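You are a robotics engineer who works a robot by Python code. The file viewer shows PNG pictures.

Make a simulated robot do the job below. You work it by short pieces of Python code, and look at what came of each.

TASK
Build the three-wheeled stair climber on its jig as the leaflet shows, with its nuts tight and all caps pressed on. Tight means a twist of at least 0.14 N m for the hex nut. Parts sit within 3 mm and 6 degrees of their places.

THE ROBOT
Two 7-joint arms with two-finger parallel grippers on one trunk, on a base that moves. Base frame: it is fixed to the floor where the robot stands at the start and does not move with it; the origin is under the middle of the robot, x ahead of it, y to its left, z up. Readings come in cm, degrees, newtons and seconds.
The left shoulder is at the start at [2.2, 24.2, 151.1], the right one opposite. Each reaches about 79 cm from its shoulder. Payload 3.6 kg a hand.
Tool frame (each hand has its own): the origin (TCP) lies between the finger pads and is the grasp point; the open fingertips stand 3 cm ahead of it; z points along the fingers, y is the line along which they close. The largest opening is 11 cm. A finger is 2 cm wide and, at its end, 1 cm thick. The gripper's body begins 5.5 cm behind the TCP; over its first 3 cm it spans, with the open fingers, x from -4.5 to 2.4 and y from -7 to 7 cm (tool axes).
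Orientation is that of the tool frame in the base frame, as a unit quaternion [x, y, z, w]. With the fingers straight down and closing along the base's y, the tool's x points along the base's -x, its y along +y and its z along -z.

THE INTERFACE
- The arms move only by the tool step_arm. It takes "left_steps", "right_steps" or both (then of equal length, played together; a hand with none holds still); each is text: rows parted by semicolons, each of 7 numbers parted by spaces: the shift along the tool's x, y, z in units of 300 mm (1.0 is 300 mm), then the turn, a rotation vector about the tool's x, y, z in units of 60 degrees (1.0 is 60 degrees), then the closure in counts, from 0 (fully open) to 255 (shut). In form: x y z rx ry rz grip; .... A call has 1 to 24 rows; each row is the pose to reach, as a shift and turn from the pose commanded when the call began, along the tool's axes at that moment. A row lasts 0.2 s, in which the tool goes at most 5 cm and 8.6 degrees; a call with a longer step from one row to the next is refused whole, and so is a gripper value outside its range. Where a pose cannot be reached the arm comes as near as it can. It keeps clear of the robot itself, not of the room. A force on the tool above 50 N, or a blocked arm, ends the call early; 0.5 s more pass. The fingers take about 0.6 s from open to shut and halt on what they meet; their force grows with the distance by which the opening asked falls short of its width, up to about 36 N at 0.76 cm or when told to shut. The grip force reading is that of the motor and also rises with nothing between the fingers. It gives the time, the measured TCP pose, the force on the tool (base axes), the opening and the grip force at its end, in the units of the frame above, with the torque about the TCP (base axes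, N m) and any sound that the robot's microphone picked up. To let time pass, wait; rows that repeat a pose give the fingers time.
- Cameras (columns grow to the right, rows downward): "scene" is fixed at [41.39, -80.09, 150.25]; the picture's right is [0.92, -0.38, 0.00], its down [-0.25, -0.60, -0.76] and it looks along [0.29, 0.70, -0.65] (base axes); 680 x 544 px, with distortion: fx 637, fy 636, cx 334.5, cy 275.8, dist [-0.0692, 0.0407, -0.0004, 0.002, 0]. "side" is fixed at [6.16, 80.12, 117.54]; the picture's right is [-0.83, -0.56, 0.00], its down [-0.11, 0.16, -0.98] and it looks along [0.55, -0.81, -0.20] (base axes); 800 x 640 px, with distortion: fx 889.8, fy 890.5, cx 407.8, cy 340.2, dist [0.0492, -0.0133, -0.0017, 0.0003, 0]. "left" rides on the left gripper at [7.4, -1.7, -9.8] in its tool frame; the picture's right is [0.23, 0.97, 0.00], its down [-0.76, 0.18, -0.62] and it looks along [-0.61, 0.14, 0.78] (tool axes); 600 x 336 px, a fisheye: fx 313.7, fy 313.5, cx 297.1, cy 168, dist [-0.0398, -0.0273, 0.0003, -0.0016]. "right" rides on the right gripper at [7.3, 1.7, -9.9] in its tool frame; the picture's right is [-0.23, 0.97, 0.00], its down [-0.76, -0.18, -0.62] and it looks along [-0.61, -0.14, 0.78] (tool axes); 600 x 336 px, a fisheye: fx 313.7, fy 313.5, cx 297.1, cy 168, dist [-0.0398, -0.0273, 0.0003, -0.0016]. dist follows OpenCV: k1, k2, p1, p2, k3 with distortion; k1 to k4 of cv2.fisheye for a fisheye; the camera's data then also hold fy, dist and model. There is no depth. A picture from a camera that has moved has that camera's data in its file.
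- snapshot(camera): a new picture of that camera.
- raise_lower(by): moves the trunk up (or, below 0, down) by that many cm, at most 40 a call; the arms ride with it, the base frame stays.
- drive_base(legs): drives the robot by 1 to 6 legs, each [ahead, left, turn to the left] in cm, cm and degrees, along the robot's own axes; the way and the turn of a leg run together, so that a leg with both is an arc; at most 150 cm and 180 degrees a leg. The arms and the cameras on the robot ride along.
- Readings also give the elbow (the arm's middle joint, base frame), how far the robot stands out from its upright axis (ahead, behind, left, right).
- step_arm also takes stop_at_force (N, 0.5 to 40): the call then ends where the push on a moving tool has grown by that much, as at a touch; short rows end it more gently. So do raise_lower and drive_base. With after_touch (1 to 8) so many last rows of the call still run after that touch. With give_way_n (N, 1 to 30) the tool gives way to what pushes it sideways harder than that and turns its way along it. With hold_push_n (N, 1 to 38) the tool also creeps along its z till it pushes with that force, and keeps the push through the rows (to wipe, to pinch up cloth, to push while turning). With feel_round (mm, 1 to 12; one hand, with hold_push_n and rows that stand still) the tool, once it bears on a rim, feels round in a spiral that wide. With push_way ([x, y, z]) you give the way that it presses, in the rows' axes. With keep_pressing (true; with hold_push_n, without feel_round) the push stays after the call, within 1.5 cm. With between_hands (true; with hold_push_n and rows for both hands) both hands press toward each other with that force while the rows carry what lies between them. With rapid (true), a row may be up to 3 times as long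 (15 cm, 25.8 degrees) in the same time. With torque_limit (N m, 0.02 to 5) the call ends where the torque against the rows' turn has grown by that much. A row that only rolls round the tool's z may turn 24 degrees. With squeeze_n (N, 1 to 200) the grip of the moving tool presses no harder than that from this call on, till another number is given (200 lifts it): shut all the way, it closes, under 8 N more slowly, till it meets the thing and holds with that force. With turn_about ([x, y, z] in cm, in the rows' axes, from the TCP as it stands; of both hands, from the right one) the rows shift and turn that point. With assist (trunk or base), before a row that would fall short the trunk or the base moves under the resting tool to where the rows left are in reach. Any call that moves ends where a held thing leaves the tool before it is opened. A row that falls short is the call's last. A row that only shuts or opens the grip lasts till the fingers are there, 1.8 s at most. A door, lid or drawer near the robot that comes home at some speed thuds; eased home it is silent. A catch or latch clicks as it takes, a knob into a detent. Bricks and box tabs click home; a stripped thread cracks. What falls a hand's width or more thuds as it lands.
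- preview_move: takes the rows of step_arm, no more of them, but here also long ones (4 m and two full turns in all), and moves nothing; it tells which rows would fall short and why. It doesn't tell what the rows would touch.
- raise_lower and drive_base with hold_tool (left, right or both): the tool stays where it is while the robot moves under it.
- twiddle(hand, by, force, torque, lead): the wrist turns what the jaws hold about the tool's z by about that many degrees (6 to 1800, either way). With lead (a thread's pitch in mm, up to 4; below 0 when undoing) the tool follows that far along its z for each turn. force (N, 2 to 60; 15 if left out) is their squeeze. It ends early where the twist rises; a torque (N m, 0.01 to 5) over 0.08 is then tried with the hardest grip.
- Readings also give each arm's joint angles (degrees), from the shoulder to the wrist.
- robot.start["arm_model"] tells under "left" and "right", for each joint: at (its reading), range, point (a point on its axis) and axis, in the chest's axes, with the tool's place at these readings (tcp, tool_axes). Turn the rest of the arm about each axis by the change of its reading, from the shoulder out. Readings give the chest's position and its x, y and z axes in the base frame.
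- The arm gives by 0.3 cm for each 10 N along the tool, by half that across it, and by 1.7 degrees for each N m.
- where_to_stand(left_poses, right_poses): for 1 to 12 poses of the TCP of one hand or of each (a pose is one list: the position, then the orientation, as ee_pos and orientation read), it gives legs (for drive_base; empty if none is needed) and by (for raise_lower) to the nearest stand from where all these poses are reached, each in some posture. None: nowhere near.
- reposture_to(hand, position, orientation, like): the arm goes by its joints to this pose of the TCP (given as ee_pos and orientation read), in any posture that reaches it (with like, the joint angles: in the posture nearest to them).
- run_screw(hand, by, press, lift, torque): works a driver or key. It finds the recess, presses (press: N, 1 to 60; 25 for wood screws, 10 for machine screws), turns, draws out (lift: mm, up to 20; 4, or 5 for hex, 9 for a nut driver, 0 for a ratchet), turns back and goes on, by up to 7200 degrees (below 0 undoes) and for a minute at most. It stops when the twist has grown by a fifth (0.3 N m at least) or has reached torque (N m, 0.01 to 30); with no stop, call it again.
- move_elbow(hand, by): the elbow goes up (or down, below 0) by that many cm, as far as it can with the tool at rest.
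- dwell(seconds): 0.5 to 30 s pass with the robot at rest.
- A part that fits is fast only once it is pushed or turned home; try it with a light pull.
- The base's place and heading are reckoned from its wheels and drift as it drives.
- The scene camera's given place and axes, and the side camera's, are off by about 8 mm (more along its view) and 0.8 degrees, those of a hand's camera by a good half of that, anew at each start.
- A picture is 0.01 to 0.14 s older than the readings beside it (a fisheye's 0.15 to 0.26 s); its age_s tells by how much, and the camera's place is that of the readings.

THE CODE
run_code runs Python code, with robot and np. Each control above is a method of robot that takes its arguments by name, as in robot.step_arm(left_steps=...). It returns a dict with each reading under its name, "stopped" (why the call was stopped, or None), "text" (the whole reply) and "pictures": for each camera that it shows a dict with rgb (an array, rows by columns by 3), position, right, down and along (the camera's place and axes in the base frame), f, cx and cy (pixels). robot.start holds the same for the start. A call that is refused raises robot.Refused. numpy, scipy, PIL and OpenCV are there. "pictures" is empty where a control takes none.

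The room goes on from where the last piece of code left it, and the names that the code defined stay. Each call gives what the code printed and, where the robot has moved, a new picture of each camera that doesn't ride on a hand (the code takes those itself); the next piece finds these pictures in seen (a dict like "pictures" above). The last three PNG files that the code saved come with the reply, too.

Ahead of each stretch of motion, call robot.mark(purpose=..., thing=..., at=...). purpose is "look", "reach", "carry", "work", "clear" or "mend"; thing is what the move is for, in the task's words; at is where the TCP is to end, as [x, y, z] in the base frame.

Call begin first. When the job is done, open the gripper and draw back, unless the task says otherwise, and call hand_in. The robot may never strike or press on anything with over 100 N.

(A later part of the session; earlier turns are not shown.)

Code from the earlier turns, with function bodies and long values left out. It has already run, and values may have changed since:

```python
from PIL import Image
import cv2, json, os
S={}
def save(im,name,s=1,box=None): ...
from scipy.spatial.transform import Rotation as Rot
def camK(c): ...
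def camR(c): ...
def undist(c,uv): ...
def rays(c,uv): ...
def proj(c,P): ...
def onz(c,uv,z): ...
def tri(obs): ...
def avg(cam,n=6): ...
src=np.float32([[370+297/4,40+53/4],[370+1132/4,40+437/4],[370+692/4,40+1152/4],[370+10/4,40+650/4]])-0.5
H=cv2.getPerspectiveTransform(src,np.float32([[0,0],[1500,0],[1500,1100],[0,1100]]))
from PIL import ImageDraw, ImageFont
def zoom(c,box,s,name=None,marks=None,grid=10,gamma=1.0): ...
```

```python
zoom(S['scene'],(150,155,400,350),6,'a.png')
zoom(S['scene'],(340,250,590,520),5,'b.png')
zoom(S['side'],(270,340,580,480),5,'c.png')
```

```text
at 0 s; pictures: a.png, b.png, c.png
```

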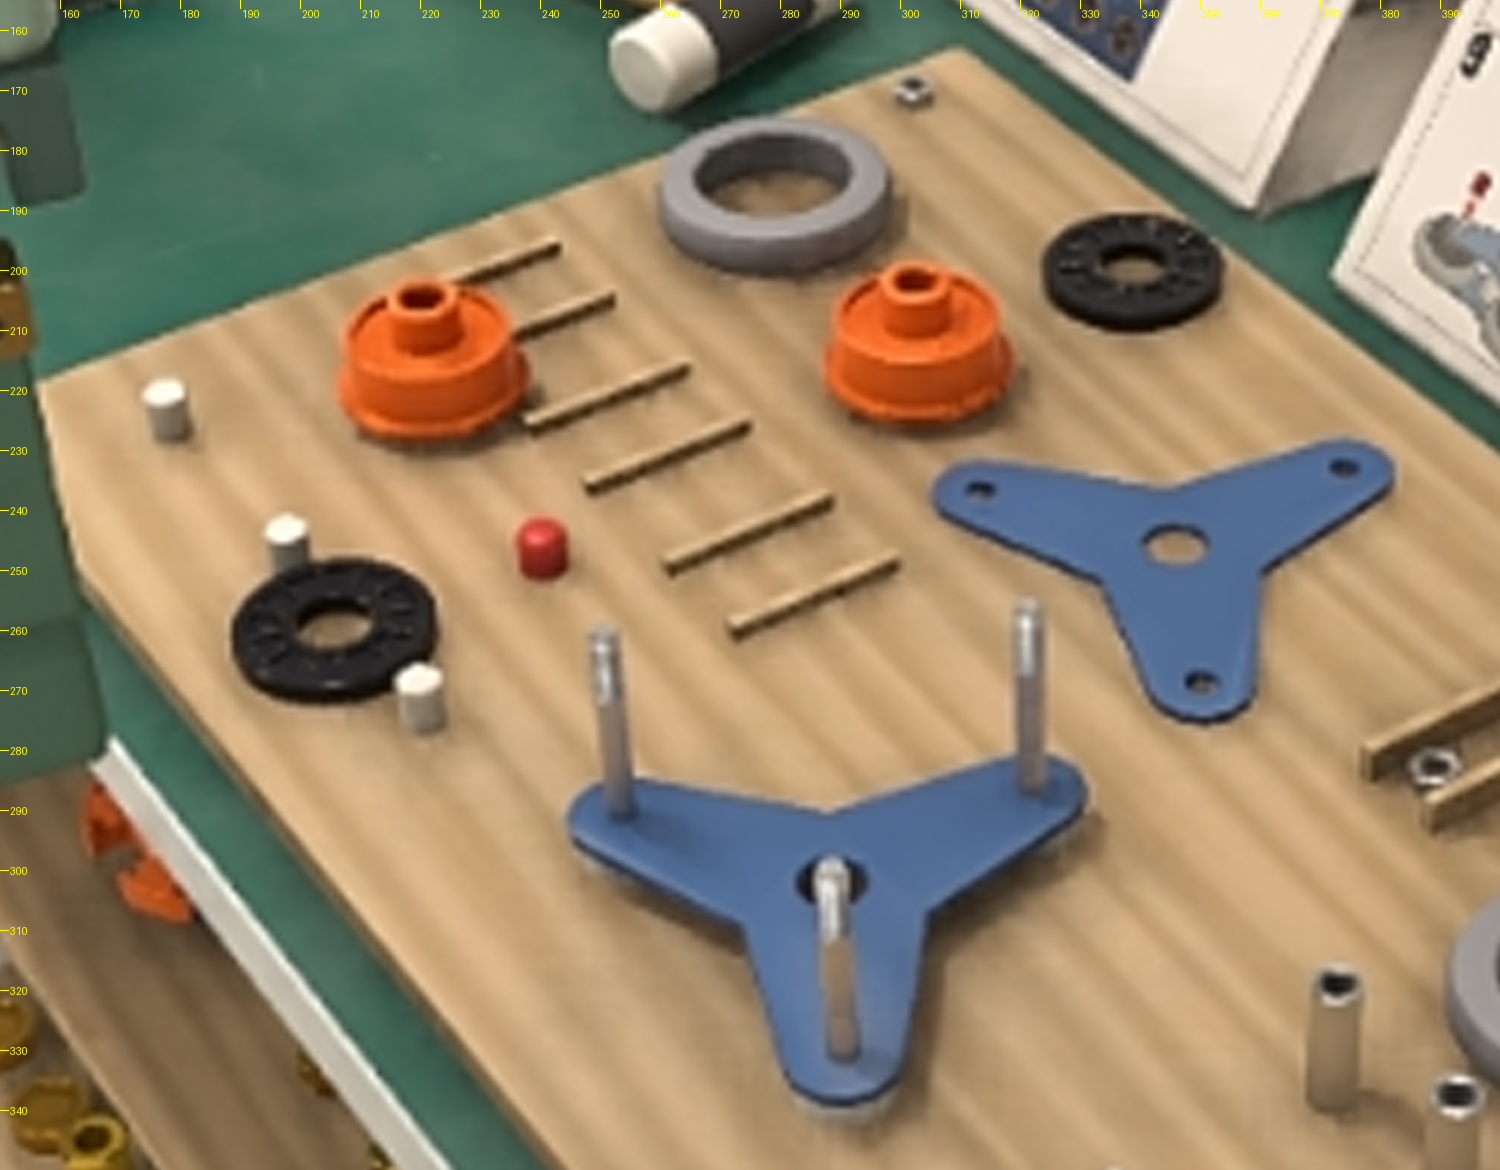

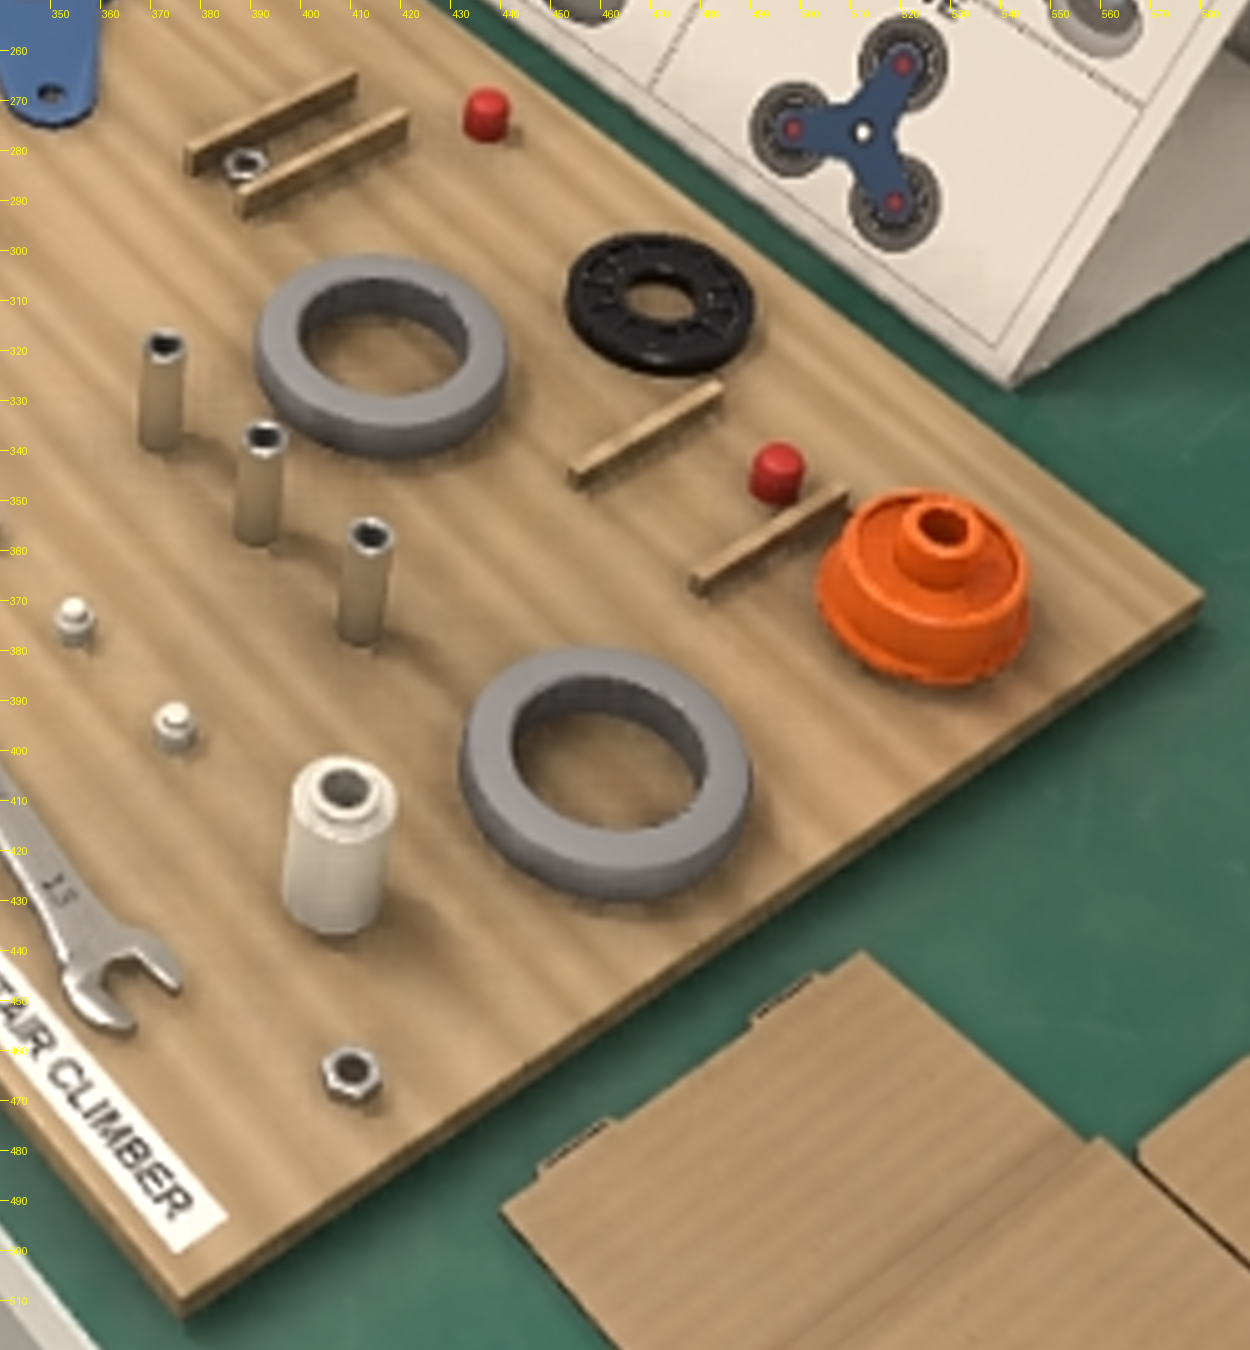

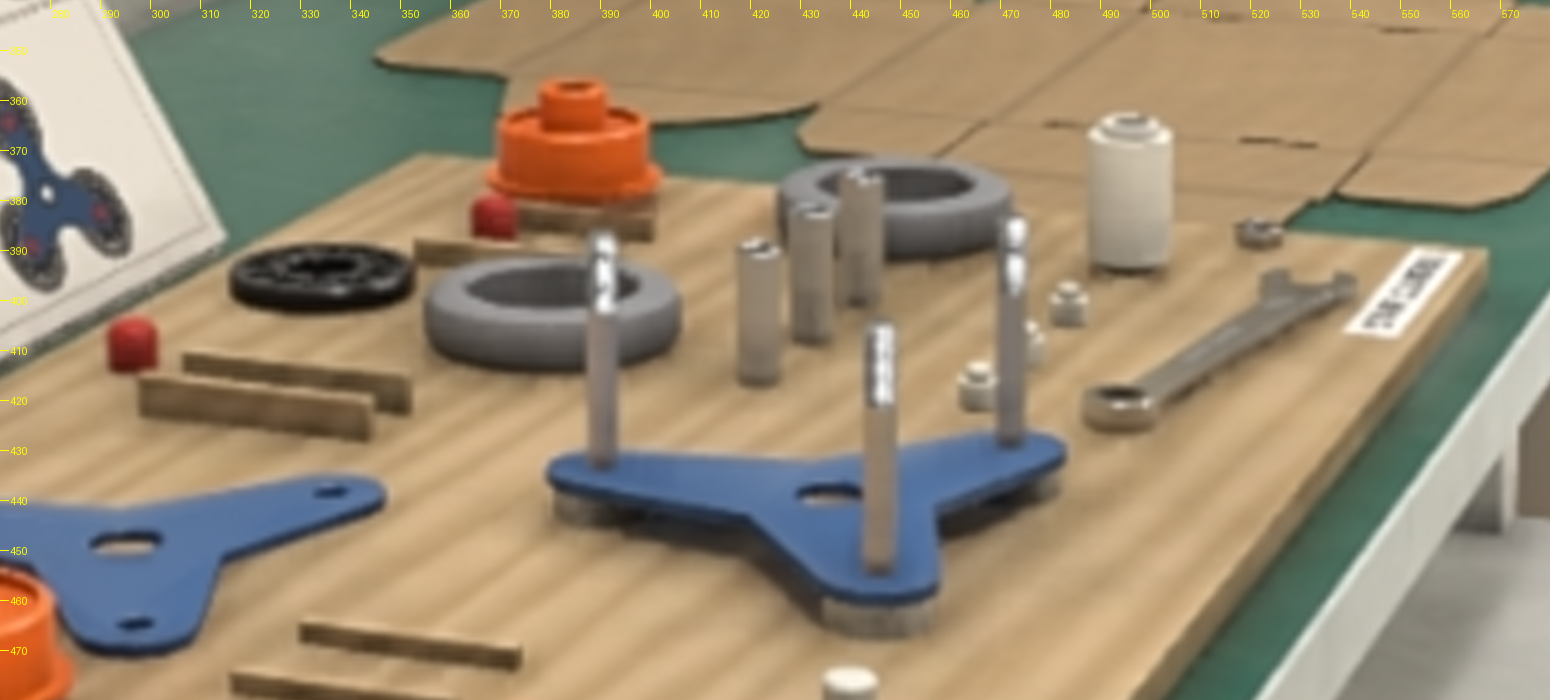

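```python
zoom(S['side'],(60,420,480,600),4,'a.png')
```

```text
at 0 s; pictures: a.png
```

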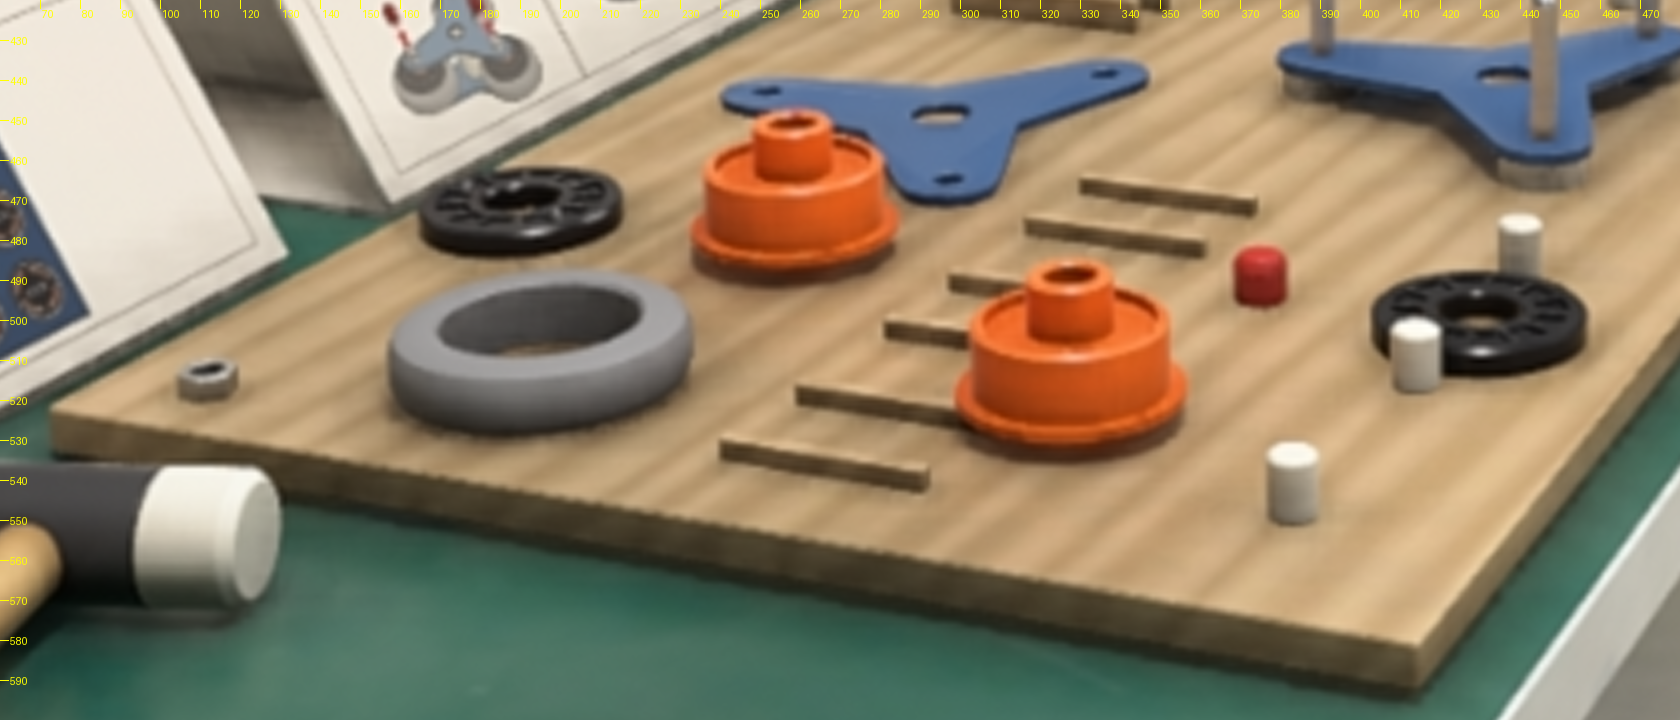

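```python
from scipy.optimize import least_squares
def Z(x0,y0,s,d): return {k:np.array([x0+v[0]/s,y0+v[1]/s]) for k,v in d.items()}
O={'scene':{**Z(150,155,6,dict(peg1=(165,392),peg2=(286,529),peg3=(418,680),hub1=(422,297),hub2=(914,279),At=(603,632),Ab=(622,815),Bt=(1028,606),Bb=(1033,787),Ct=(831,867),Cb=(843,1052),P1=(981,489),P2=(1344,467),P3=(1202,682),Pc=(1175,543),cFL=(959,46),nut1=(913,88),sl1=(1337,984),sl2=(1457,1094),O=(832,882))),
 **Z(340,250,5,dict(sl3=(371,536),sp=(344,788),nut3=(351,1068),nut2=(245,163),hub3=(942,526),cNR=(183,1298),cFR=(1204,595),l1=(227,1217),l2=(179,1252),sp2=(73,607),sp3=(175,713)))},
 'side':{**Z(270,340,5,dict(Bt=(602,234),Bb=(603,463),At=(882,324),Ab=(879,568),Ct=(1013,217),Cb=(1011,441),sl1=(759,247),sl2=(812,210),sl3=(861,176),sp=(1131,120),nut3=(1259,224),hub3=(574,86),cFR=(418,156),cNR=(1487,252),l2=(1462,253),l1=(1412,248),l3=(1345,332),l4=(1398,337),P3=(331,492),Pc=(126,541),P1=(135,624),sp3=(1069,286),sp1=(978,367),O=(832,493))),
 **Z(60,420,4,dict(P2=(766,91),hub2=(793,122),hub1=(1069,273),nut1=(208,370),peg1=(1293,454),peg2=(1416,329),peg3=(1519,223),cNL=(1418,646),cFL=(52,410)))},
 'right':{**Z(220,80,6,dict(cNR=(45,283),l2=(82,290),l1=(111,329),l4=(391,149),l3=(419,198),nut3=(222,439),sp=(394,551),sl3=(685,612),sl2=(825,562),sl1=(969,512),nut2=(1228,571),sp1=(884,285),sp2=(739,342),sp3=(596,396))),
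 **Z(400,0,6,dict(peg1=(896,240),peg2=(741,285),peg3=(550,345),hub1=(897,483),hub2=(746,853),P1=(571,811),At=(441,571),Ab=(347,473),cNL=(926,70),cFL=(951,903),nut1=(931,863)))},
 'left':Z(0,0,6,dict(peg1=(609,308),peg2=(399,362),peg3=(238,416),hub1=(538,614),P1=(400,882),P3=(229,893),P2=(401,1093),Pc=(339,961),cNL=(771,66),At=(38,601),Ab=(133,512),Bt=(52,858),Bb=(130,762),O=(90,610)))}
def adj(c,p):
    c=dict(c); R=camR(c)@Rot.from_rotvec(np.radians(p[3:6])).as_matrix().T
    c['right'],c['down'],c['along']=R; c['position']=np.array(c['position'])+p[:3]; return c
names=sorted({k for o in O.values() for k in o})
P0=np.array([tri([(S[c],O[c][k]) for c in O if k in O[c]])[0] for k in names])
cams=list(O)
def res(x):
    r=[];P=dict(zip(names,x[24:].reshape(-1,3)))
    for i,c in enumerate(cams):
        p=x[6*i:6*i+6]; cc=adj(S[c],p)
        ks=list(O[c]); r.append(((proj(cc,[P[k] for k in ks])-np.array([O[c][k] for k in ks]))/0.35).ravel())
        sc=1 if c in('scene','side') else 0.55
        r.append(p/np.array([.6,.6,.6,.5,.5,.5])/sc)
    for g in [('cNL','cNR','cFL','cFR','l1','l2','l3','l4'),('sl1','sl2','sl3'),('hub1','hub2','hub3'),('P1','P2','P3','Pc'),('At','Bt','Ct'),('Ab','Bb','Cb','O'),('nut1','nut2','nut3'),('peg1','peg2','peg3')]:
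        z=np.array([P[k][2] for k in g]); r.append((z-z.mean())/0.03)
    for b in 'ABC': r.append((P[b+'t']-P[b+'b'])[:2]/0.03)
    return np.concatenate(r)
sol=least_squares(res,np.r_[np.zeros(24),P0.ravel()],loss='soft_l1')
np.set_printoptions(precision=2,suppress=True,linewidth=160)
print(sol.x[:24].reshape(4,6),np.sqrt(np.mean(sol.fun**2)))
PT=dict(zip(names,sol.x[24:].reshape(-1,3)))
C0={c:adj(S[c],sol.x[6*i:6*i+6]) for i,c in enumerate(cams)}
for k in names: print(k,PT[k],[np.round(proj(C0[c],PT[k])[0]-O[c][k],1) for c in cams if k in O[c]])
```

```text
[[ 0.45  0.19 -1.    0.1   0.   -0.11]
 [-0.06  0.23 -0.51  0.24 -0.09 -0.52]
 [-0.23 -0.09 -0.   -0.14 -0.34  0.22]
 [ 0.11 -0.03  0.49  0.01 -0.46 -0.02]] 0.594028451538034
Ab [58.59 -6.37 82.42] [array([ 0.1, -0.6]), array([0.1, 0.1]), array([-0.4,  0.1]), array([ 0.4, -0.4])]
At [58.59 -6.37 88.47] [array([-0.1,  0.1]), array([-0.2, -0.1]), array([-0. , -0.2]), array([-0.4,  0.5])]
Bb [68.87 -9.6  82.42] [array([-0.1, -0. ]), array([-0., -0.]), array([ 0.7, -0.6])]
Bt [68.87 -9.59 88.49] [array([0.2, 0.3]), array([-0.2,  0. ]), array([-0.5, -0. ])]
Cb [ 60.99 -16.88  82.42] [array([-0. , -0.1]), array([-0.1,  0.2])]
Ct [ 60.99 -16.87  88.49] [array([-0. ,  0.4]), array([-0. , -0.1])]
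O [ 62.78 -10.95  82.38] [array([-0.1, -0.2]), array([ 0. , -0.4]), array([-0.2,  0. ])]
P1 [72.72  4.24 81.45] [array([-0.1,  0.1]), array([0.2, 0.1]), array([0.2, 0.2]), array([-0. ,  0.5])]
P2 [83.03  1.09 81.46] [array([0. , 0.1]), array([-0. ,  0.1]), array([-0., -0.])]
P3 [75.17 -6.32 81.44] [array([-0.1,  0.1]), array([ 0.1, -0.1]), array([0.1, 0.4])]
Pc [76.97 -0.33 81.45] [array([-0. ,  0.1]), array([-0.1,  0. ]), array([-0. , -0.1])]
cFL [81.29 28.62 81.04] [array([-0.2,  0.5]), array([-0.2, -0.3]), array([-0.6, -0.8])]
cFR [ 96.7  -38.58  81.02] [array([ 0.1, -0.4]), array([ 0.3, -0.1])]
cNL [45.35 20.65 81.04] [array([0. , 0.1]), array([ 0.1, -0. ]), array([-0.1,  0.1])]
cNR [ 60.77 -46.84  81.02] [array([-0.1, -0. ]), array([ 0.1, -0.7]), array([0.1, 0.2])]
hub1 [59.19 15.31 84.92] [array([-0. , -0.2]), array([0. , 0.1]), array([0. , 0.2]), array([-0.1, -0.1])]
hub2 [73.03 10.38 84.93] [array([-0.1,  0.2]), array([-0.1, -0.1]), array([ 0. , -0.1])]
hub3 [ 88.48 -36.19  84.93] [array([-0.,  0.]), array([-0., -0.])]
l1 [ 62.66 -45.39  81.06] [array([0.3, 0. ]), array([0.2, 0.2]), array([ 0.2, -0.3])]
l2 [ 61.18 -45.79  81.05] [array([0.1, 0.2]), array([-0.1,  0. ]), array([ 0.2, -0.2])]
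l3 [ 60.41 -35.59  81.05] [array([-0.6, -0.1]), array([-0.2, -0.9])]
l4 [ 58.85 -35.98  81.04] [array([-0.3, -0.1]), array([-0.1, -0.3])]
nut1 [78.65 25.9  81.69] [array([ 0. , -0.3]), array([0.2, 0.2]), array([0.2, 0.5])]
nut2 [ 79.41 -12.18  81.7 ] [array([0., 0.]), array([ 0., -0.])]
nut3 [ 66.96 -43.24  81.7 ] [array([-0.1,  0. ]), array([-0. ,  0.2]), array([-0.1,  0.4])]
peg1 [51.39 16.79 82.59] [array([0.1, 0. ]), array([-0.1, -0.1]), array([-0.1, -0.1]), array([ 0. , -0.1])]
peg2 [53.2   8.77 82.59] [array([ 0.1, -0.1]), array([ 0. , -0.1]), array([-0. , -0.1]), array([0.1, 0. ])]
peg3 [55.02  0.79 82.59] [array([ 0.2, -0.3]), array([0.2, 0. ]), array([-0.1, -0. ]), array([ 0.1, -0.1])]
sl1 [ 71.92 -21.74  85.02] [array([ 0.1, -0.1]), array([-0. ,  0.1]), array([-0. , -0.1])]
sl2 [ 72.91 -26.14  85.02] [array([0. , 0.2]), array([0., 0.]), array([0.2, 0.1])]
sl3 [ 73.93 -30.54  85.01] [array([-0.,  0.]), array([ 0.1, -0.1]), array([0.1, 0.2])]
sp [ 68.99 -38.3   85.82] [array([-0.1, -0. ]), array([-0.1,  0. ]), array([-0.2,  0. ])]
sp1 [ 65.57 -23.18  82.16] [array([0.2, 0.1]), array([0.1, 0.3])]
sp2 [ 66.52 -27.58  82.24] [array([-0.,  0.]), array([0., 0.])]
sp3 [ 67.55 -31.96  82.18] [array([ 0. , -0.1]), array([0.1, 0.1]), array([-0. ,  0.2])]
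at 0 s; pictures: none, as the robot has not moved
```

```python
ZB=81.04
def circ(x,y,z,r,n=60):
    a=np.linspace(0,2*np.pi,n,endpoint=False); return np.c_[x+r*np.cos(a),y+r*np.sin(a),np.full(n,z)]
def ortho(c,cx,cy,z,half,s,name=None,gamma=1.0,marks=None):
    # picture: up = +x, left = +y
    n=int(2*half*s); v,u=np.mgrid[0:n,0:n]
    P=np.c_[(cx+half-v/s).ravel(),(cy+half-u/s).ravel(),np.full(n*n,z)]
    uv=proj(c,P).reshape(n,n,2).astype(np.float32)
    im=np.clip(c['rgb'],0,255).astype(np.float32)
    if gamma!=1: im=255*(im/255)**gamma
    o=cv2.remap(im,uv[...,0],uv[...,1],cv2.INTER_CUBIC)
    I=Image.fromarray(np.clip(o,0,255).astype(np.uint8)); d=ImageDraw.Draw(I)
    g=1 if half<12 else 5
    for x in np.arange(np.ceil((cx-half)/g)*g,cx+half,g):
        V=(cx+half-x)*s; d.line([(0,V),(8,V)],fill=(255,255,0)); d.text((10,V-5),'%g'%x,fill=(255,255,0))
    for y in np.arange(np.ceil((cy-half)/g)*g,cy+half,g):
        U=(cy+half-y)*s; d.line([(U,0),(U,8)],fill=(255,255,0)); d.text((U+2,8),'%g'%y,fill=(255,255,0))
    if marks:
        for m in marks:
            col=(0,255,0)
            if isinstance(m,tuple): m,col=m
            for p in np.asarray(m).reshape(-1,3):
                q=onz(c,proj(c,p),z)[0]; U,V=(cy+half-q[1])*s,(cx+half-q[0])*s
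                d.ellipse([U-1,V-1,U+1,V+1],fill=col)
    if name: I.save(name)
    return I
ortho(C0['scene'],70,-9,ZB+0.4,40,18,'a.png')
sc=C0['scene']; sd=C0['side']
def f(c,x0,y0,s,u,v,z): return onz(c,[x0+u/s,y0+v/s],z)[0]
for nm,z,pts in [('tyre2 inner',82.7,[(298,335),(470,335)]),('tyre2 outer',82.0,[(255,358),(509,358)]),('tyre3 in',82.7,[(511,750),(708,755)]),('tyre3 out',82.0,[(459,772),(753,775)]),('disc3',81.5,[(566,303),(756,306)]),('disc3 in',81.7,[(625,295),(697,297)]),('spacer',85.4,[(291,795),(397,800)]),('spig',85.8,[(307,787),(382,791)]),('sleeve3',85.0,[(348,536),(394,537)]),('hub3 boss',84.9,[(903,523),(982,529)]),('hub3 hole',84.9,[(917,524),(968,528)]),('hub drum',83.8,[(843,556),(1029,560)]),('flange',82.0,[(816,597),(1031,605)]),('cap2',82,[(463,112),(510,112)]),('cap3',82,[(750,470),(805,470)])]:
    a,b=[f(sc,340,250,5,*p,z) for p in pts]; print(nm,(a+b)/2,np.linalg.norm(a-b))
for nm,z,pts in [('tyre1 inner',82.7,[(693,178),(852,176)]),('tyre1 outer',82.0,[(658,198),(893,194)]),('disc1',81.5,[(231,634),(439,626)]),('disc2',81.5,[(1041,271),(1225,269)]),('cap1',82,[(515,545),(569,545)]),('centre hole',81.45,[(1141,544),(1210,542)]),('hole',81.45,[(1185,682),(1219,682)])]:
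    a,b=[f(sc,150,155,6,*p,z) for p in pts]; print(nm,(a+b)/2,np.linalg.norm(a-b))
```

```text
tyre2 inner [ 79.23 -21.78  82.7 ] 5.138181607383667
tyre2 outer [ 79.1  -22.02  82.  ] 7.608593541137098
tyre3 in [ 77.28 -37.94  82.7 ] 5.154087165804393
tyre3 out [ 77.21 -38.07  82.  ] 7.743008526406781
disc3 [ 88.41 -22.84  81.5 ] 5.843954473985462
disc3 in [ 88.47 -22.68  81.7 ] 2.2094328916527366
spacer [ 69.04 -38.3   85.4 ] 2.6204700463135087
spig [ 69.   -38.33  85.8 ] 1.8466995354779452
sleeve3 [ 73.93 -30.55  85.  ] 1.2392879838444137
hub3 boss [ 88.52 -36.18  84.9 ] 2.127812515731058
hub3 hole [ 88.52 -36.18  84.9 ] 1.373110635317458
hub drum [ 88.45 -36.34  83.8 ] 5.101684506336503
flange [ 88.46 -36.34  82.  ] 5.9553605658588555
cap2 [ 87.65 -13.24  82.  ] 1.5372410061929724
cap3 [ 87.49 -30.52  82.  ] 1.597990510010296
tyre1 inner [71.97 20.82 82.7 ] 5.119311404253407
tyre1 outer [72.02 20.76 82.  ] 7.589356559555585
disc1 [53.58  5.09 81.5 ] 5.849505441332669
disc2 [81.3  13.05 81.5 ] 5.819430781234197
cap1 [59.93  5.95 82.  ] 1.5537403038678177
centre hole [76.99 -0.31 81.45] 1.9921732298742405
hole [75.2  -6.32 81.45] 0.9377245920086816
at 0 s; pictures: a.png
```

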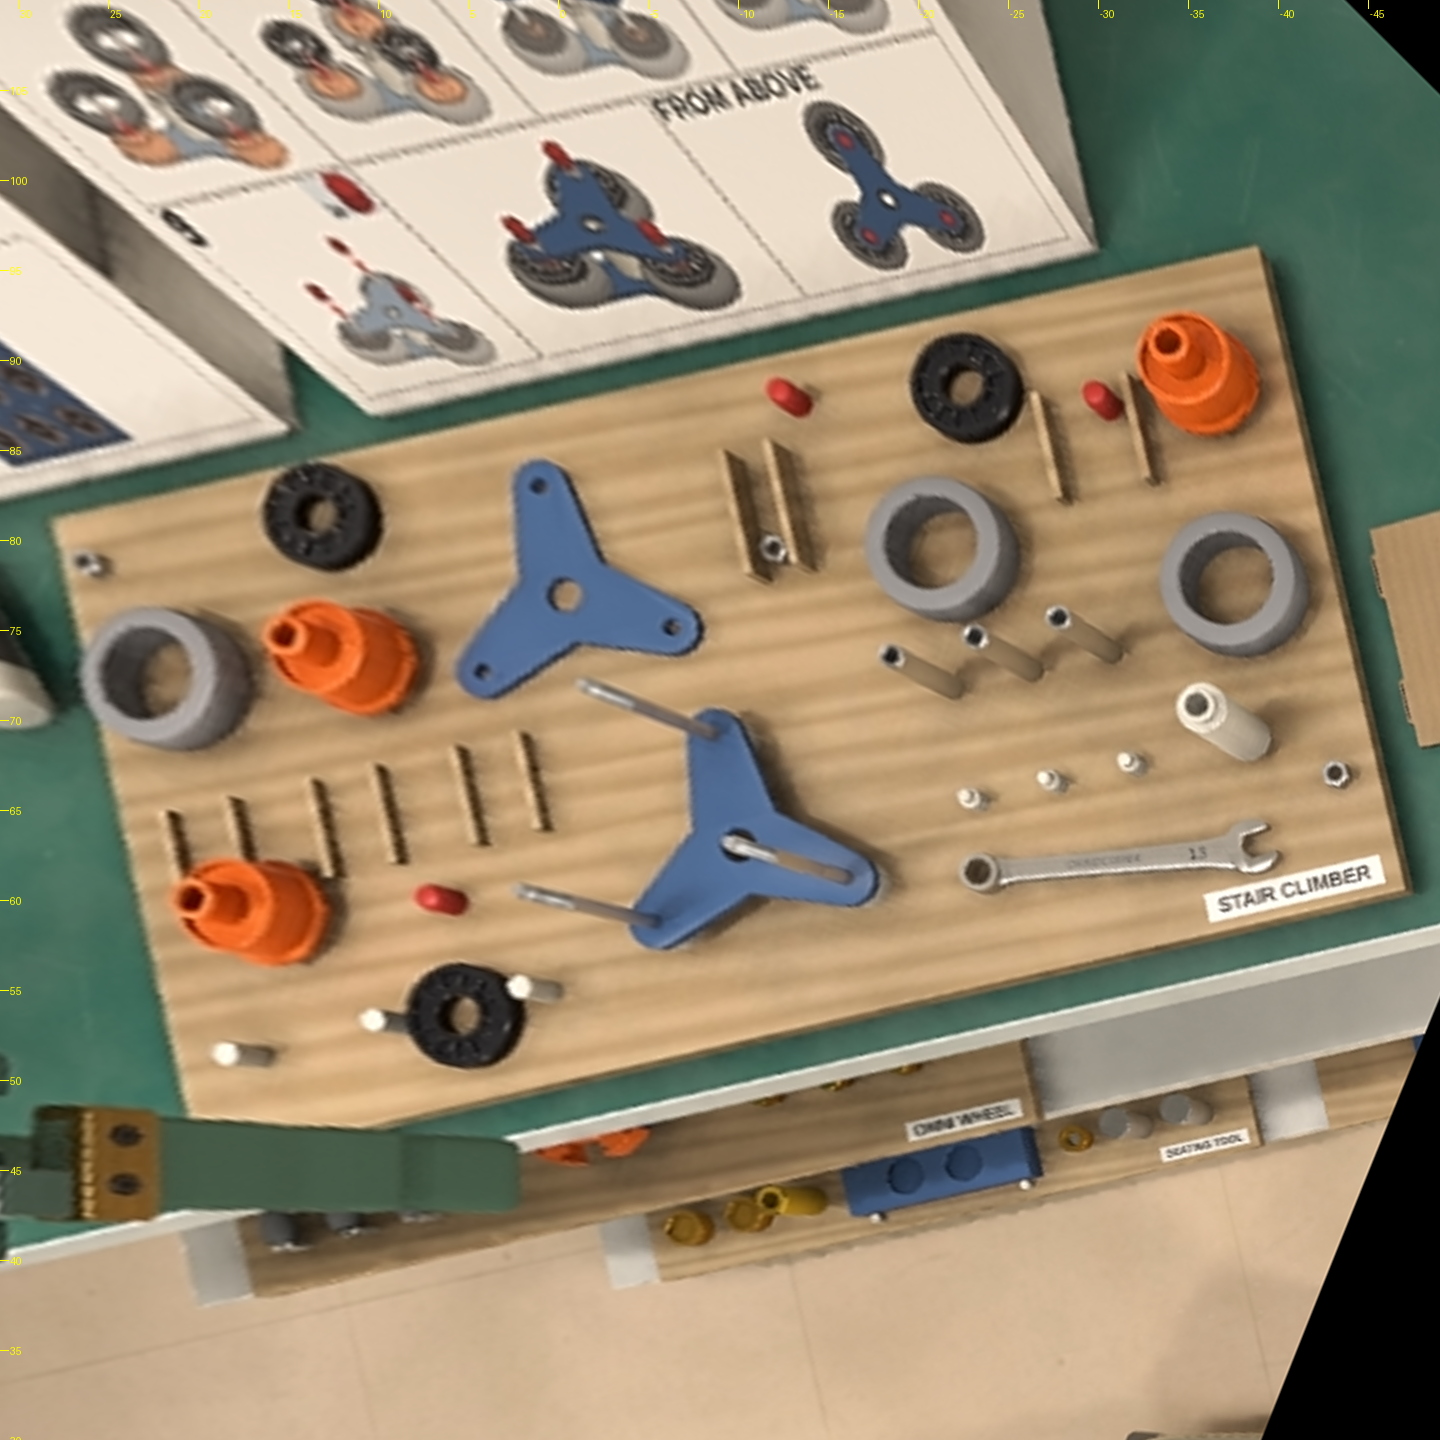

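```python
def Rdown(yaw):  # yaw deg about base z, from the start orientation
    return Rot.from_euler('z',yaw,degrees=True)*Rot.from_quat([0,1,0,0])
def pose(p,yaw): return [float(v) for v in p]+[float(v) for v in Rdown(yaw).as_quat()]
Lp=[pose(p,13) for p in [(59.2,15.3,84.5),(73,10.4,84.5),(72,20.8,84.1),(53.6,5.1,84.1),(81.3,13,84.1),(77,-0.3,84.1),(78.6,25.9,84.1),(61,-16.9,87),(68.9,-9.6,87),(58.6,-6.4,87),(68.9,-9.6,97),(81.3,13,94)]]
Rp=[pose(p,13) for p in [(69,-38.3,86),(88.5,-36.2,84.5),(88.4,-22.8,84.1),(87.6,-13.2,84.1),(79.4,-12.2,84.1),(67,-43.2,84.1),(61,-16.9,87),(68.9,-9.6,87),(58.6,-6.4,87),(68.9,-9.6,97),(88.5,-36.2,95),(87.6,-13.2,94)]]
print(robot.where_to_stand(left_poses=Lp,right_poses=Rp))
print(robot.where_to_stand(left_poses=Lp))
print(robot.where_to_stand(right_poses=Rp))
print(robot.where_to_stand(right_poses=[pose((62.8,-11,86),13)]))
# table edge, shelves, base in the scene picture
for nm,uv in [('edge',(170,282)),('edge',(385,544))]: print(nm,onz(sc,uv,80.0))
zoom(S['scene'],(0,200,340,544),3,'a.png',grid=20,marks=[proj(sc,circ(0,0,0,30,200)),(proj(sc,circ(0,0,20,30,200)),(255,0,0))])
zoom(S['side'],(400,380,800,640),3,'b.png',grid=20)
```

```text
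{'stopped': None, 'text': 'legs: [[22.5, -15.0, 0.0], [0.0, 0.0, 15.0]]\nby: -50.0', 'legs': [[22.5, -15.0, 0.0], [0.0, 0.0, 15.0]], 'by': -50.0, 'pictures': {}}
{'stopped': None, 'text': 'legs: [[22.5, -7.5, 0.0]]\nby: -40.0', 'legs': [[22.5, -7.5, 0.0]], 'by': -40.0, 'pictures': {}}
{'stopped': None, 'text': 'legs: [[22.5, -15.0, 0.0], [0.0, 0.0, 15.0]]\nby: -50.0', 'legs': [[22.5, -15.0, 0.0], [0.0, 0.0, 15.0]], 'by': -50.0, 'pictures': {}}
{'stopped': None, 'text': 'legs: [[7.5, 0.0, 0.0]]\nby: -40.0', 'legs': [[7.5, 0.0, 0.0]], 'by': -40.0, 'pictures': {}}
edge [[46.91  3.6  80.  ]]
edge [[ 60.12 -50.55  80.  ]]
at 0 s; pictures: scene, side, a.png, b.png
```

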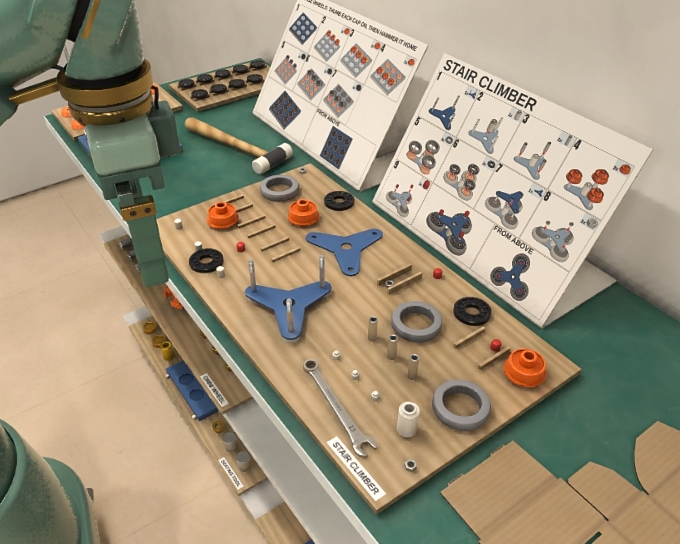

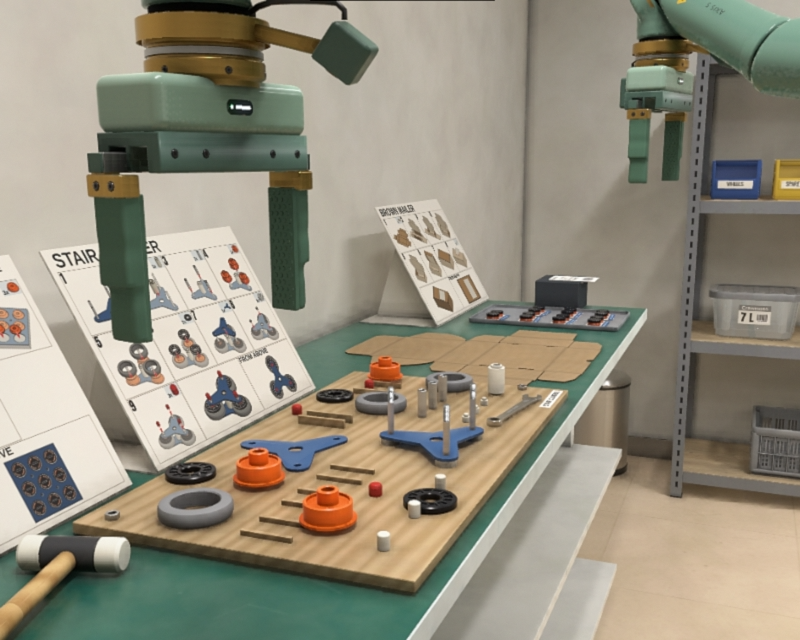

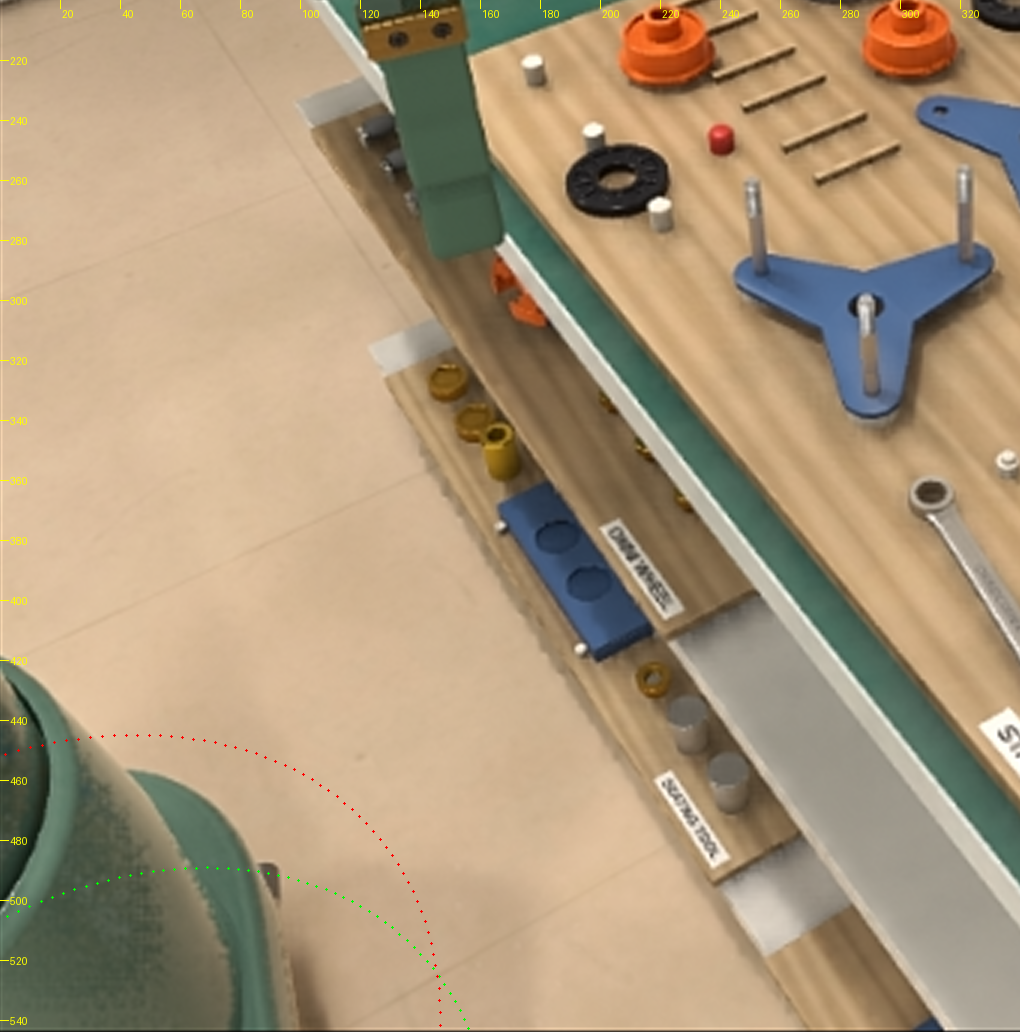

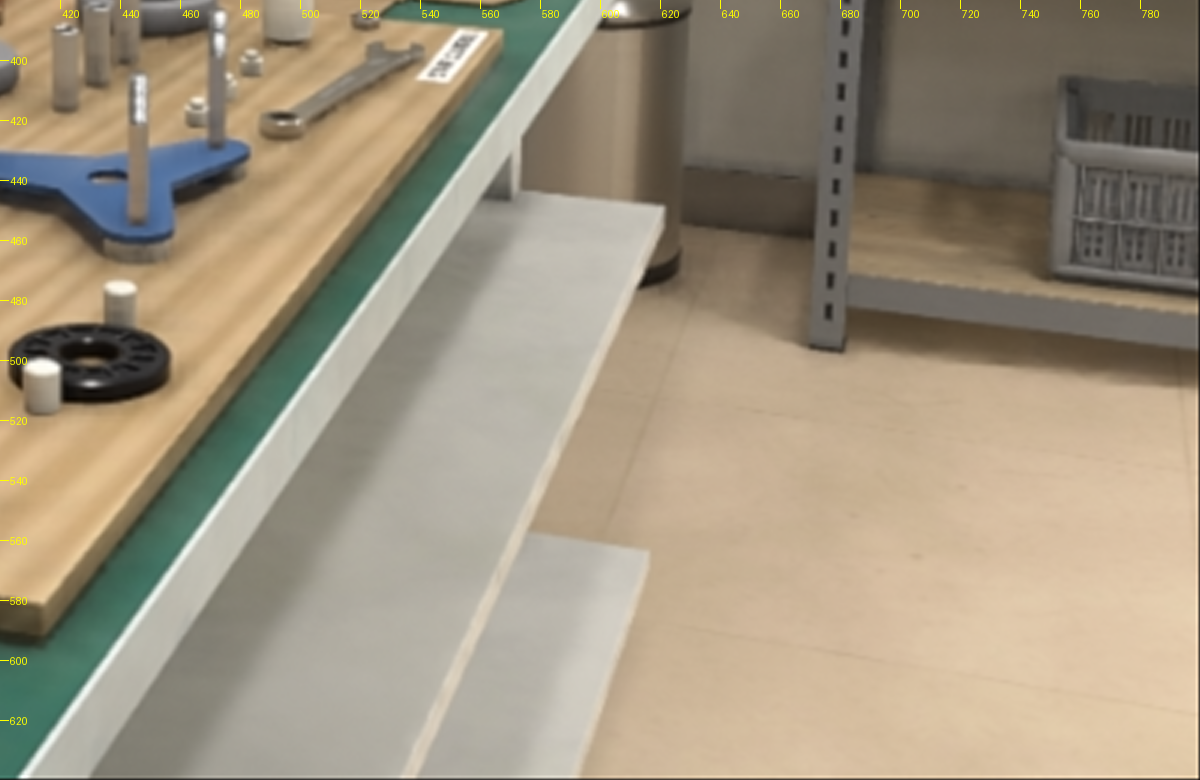

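```python
rc=C0['right']
th=np.radians(12.87); U=np.array([np.cos(th),np.sin(th),0]); V=np.array([-np.sin(th),np.cos(th),0])
def edge(obs):
    A=[];b=[]
    for c,uv in obs:
        d=rays(c,uv)[0]; n=np.cross(d,V); n/=np.linalg.norm(n)
        A.append([n@U,n[2]]); b.append(n@c['position'])
    return np.linalg.lstsq(np.array(A),np.array(b),rcond=None)[0]
print('table',edge([(sc,(170,282)),(sc,(385,540)),(sd,(400+570/3,381)),(sd,(400+20/3,380+778/3)),(rc,(150,158))]))
print('shelf1',edge([(sc,(298/3,200+105/3)),(sc,(670/3,200+643/3)),(sd,(400+663/3,380+207/3)),(sd,(400+405/3,380+775/3)),(rc,(84,170))]))
print('shelf2',edge([(sc,(370/3,200+348/3)),(sc,(765/3,200+955/3)),(sd,(400+648/3,380+552/3)),(sd,(400+580/3,380+778/3)),(rc,(114,131))]))
for z in (0,10,20,30): print(z,onz(sc,[(275/3,200+870/3),(290/3,543),(240/3,200+830/3)],z))
for z in (40,50,60,70,80): print(z,onz(sc,[(75/3,200+740/3),(0,200+655/3),(215/3,200+940/3)],z))
print(robot.start['stands out'])
```

```text
table [47.52 79.13]
shelf1 [51.35 41.82]
shelf2 [54.11 -2.65]
0 [[16.61 25.47  0.  ]
 [15.96 10.12  0.  ]
 [14.17 30.71  0.  ]]
10 [[18.3  18.41 10.  ]
 [17.69  4.09 10.  ]
 [16.02 23.29 10.  ]]
20 [[19.99 11.35 20.  ]
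 [19.43 -1.94 20.  ]
 [17.88 15.88 20.  ]]
30 [[21.68  4.29 30.  ]
 [21.16 -7.98 30.  ]
 [19.73  8.47 30.  ]]
40 [[11.75 12.41 40.  ]
 [ 7.03 21.93 40.  ]
 [19.26 -6.36 40.  ]]
50 [[ 14.51   3.96  50.  ]
 [ 10.22  12.61  50.  ]
 [ 21.33 -13.09  50.  ]]
60 [[ 17.26  -4.48  60.  ]
 [ 13.4    3.28  60.  ]
 [ 23.4  -19.82  60.  ]]
70 [[ 20.01 -12.93  70.  ]
 [ 16.59  -6.04  70.  ]
 [ 25.46 -26.55  70.  ]]
80 [[ 22.77 -21.38  80.  ]
 [ 19.78 -15.36  80.  ]
 [ 27.53 -33.28  80.  ]]
[49.1, 28.3, 53.3, 37.5]
at 0 s; pictures: none, as the robot has not moved
```

```python
zoom(rc,(60,0,480,190),3.5,'a.png',grid=20)
for uv in [(222,62),(255,60),(346,20)]:
    for uv2 in [(231,473),(191,391)]:
        P,e=tri([(rc,np.array(uv,float)),(sc,np.array(uv2,float))]); print(uv,uv2,P,P@U,e)
for c,uv in [(sc,(298/3,200+105/3)),(sc,(670/3,200+643/3)),(sd,(400+663/3,380+207/3)),(sd,(400+405/3,380+775/3)),(rc,(84,170)),(sc,(370/3,200+348/3)),(sc,(765/3,200+955/3)),(sd,(400+648/3,380+552/3)),(sd,(400+580/3,380+778/3)),(rc,(114,131))]:
    print([round(float(onz(c,uv,z)[0]@U),1) for z in (10,20,30,40,50,60)])
```

```text
(222, 62) (231, 473) [ 46.28 -41.04  89.42] 35.97911831256895 [array([-1.3, -2.5]), array([ 3. , -2.1])]
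(222, 62) (191, 391) [ 43.91 -37.56  99.87] 34.43923582554563 [array([0.7, 1.3]), array([-1.3,  0.8])]
(255, 60) (231, 473) [ 47.48 -37.95  85.28] 37.83162479356402 [array([-4.5, -8.1]), array([ 9.4, -7.4])]
(255, 60) (191, 391) [ 44.65 -35.16  97.39] 35.69383553021665 [array([-2.3, -4.4]), array([ 4.1, -2.9])]
(346, 20) (231, 473) [ 49.51 -22.24  61.37] 43.3087340024975 [array([-4. , -7.2]), array([ 8.9, -7.4])]
(346, 20) (191, 391) [ 45.28 -24.36  84.85] 38.720892979153085 [array([-1.9, -3.8]), array([ 3.8, -2.7])]
[59.9, 57.3, 54.6, 52.0, 49.3, 46.6]
[59.3, 56.7, 54.1, 51.5, 48.9, 46.3]
[62.9, 59.3, 55.6, 52.0, 48.3, 44.7]
[63.0, 59.4, 55.7, 52.0, 48.4, 44.7]
[60.0, 57.4, 54.7, 52.1, 49.4, 46.7]
[51.4, 49.3, 47.3, 45.2, 43.2, 41.2]
[51.1, 49.1, 47.0, 45.0, 43.0, 41.0]
[51.2, 48.6, 46.1, 43.5, 41.0, 38.4]
[50.6, 48.1, 45.6, 43.1, 40.6, 38.1]
[52.2, 50.2, 48.2, 46.2, 44.3, 42.3]
at 0 s; pictures: a.png
```

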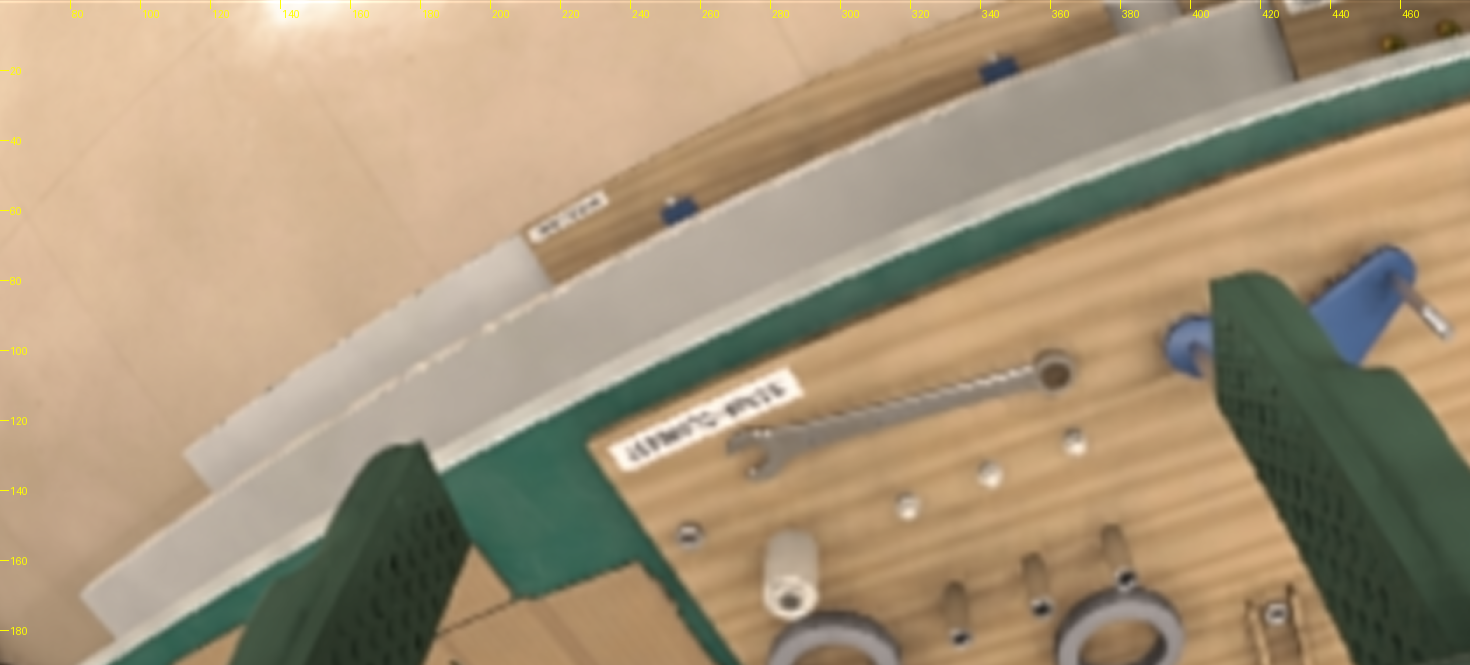

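```python
for a,b in [((83,170),(621,449)),((112.5,130),(616,564))]:
    P,e=tri([(rc,np.array(a,float)),(sd,np.array(b,float))]); print(P,P@U,e)
print(np.array([22.5,-15,0])@U, np.array([22.5,-15,0])@V, PT['O']@U,PT['O']@V, PT['hub3']@U,PT['hub3']@V)
# arm model
AM=robot.start['arm_model']
def fk(hand,q,chest_p=np.zeros(3),chest_R=np.eye(3),full=False):
    m=AM[hand]; R=np.eye(3); t=np.zeros(3); pts=[]
    for i in range(7):
        a=np.array(m['axis'][i]); a=a/np.linalg.norm(a); p=np.array(m['point'][i])
        pts.append(chest_p+chest_R@(R@p+t))
        Ri=Rot.from_rotvec(a*np.radians(q[i]-m['at'][i])).as_matrix()
        t=t+R@(p-Ri@p); R=R@Ri
    P=chest_p+chest_R@(R@np.array(m['tcp'])+t); Rt=chest_R@R@np.array(m['tool_axes']).T
    return (P,Rt,pts) if full else (P,Rt)
for h in ('left','right'):
    p=np.array(AM[h]['point']); print(h,np.linalg.norm(p[3]-p[1]),np.linalg.norm(p[5]-p[3]),np.linalg.norm(np.array(AM[h]['tcp'])-p[5]))
for by in [(88.5,-36.2,84.5),(87.6,-13.2,84.1)]:
    print(robot.where_to_stand(right_poses=[pose(by,13)])['text'])
for by in [(81.3,13,84.1),(78.6,25.9,84.1),(61,-16.9,87),(68.9,-9.6,87)]:
    print(robot.where_to_stand(left_poses=[pose(by,13)])['text'])
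```

```text
[  82.96 -134.04   42.69] 51.02325660900419 [array([-0. , -0.1]), array([-0.1, -0. ])]
[  83.21 -134.59   10.45] 51.141773752673124 [array([-0.1, -0.1]), array([-0.3, -0.1])]
18.593658441282475 -19.634812598263448 58.76336652715776 -24.661017097521967 78.19346276692102 -54.99194916029771
left 31.33573838287523 28.95614097216685 19.00016842030617
right 31.334978857500445 28.950366146216528 19.00026315607234
legs: [[22.5, -7.5, 0.0], [0.0, 0.0, 15.0]]
by: -50.0
legs: [[22.5, 0.0, 0.0], [0.0, 0.0, 15.0]]
by: -50.0
legs: [[22.5, 0.0, 0.0]]
by: -50.0
legs: [[22.5, 0.0, 0.0]]
by: -40.0
legs: [[15.0, -15.0, 0.0]]
by: -40.0
legs: [[15.0, -15.0, 0.0]]
by: -40.0
at 0 s; pictures: scene, side
```

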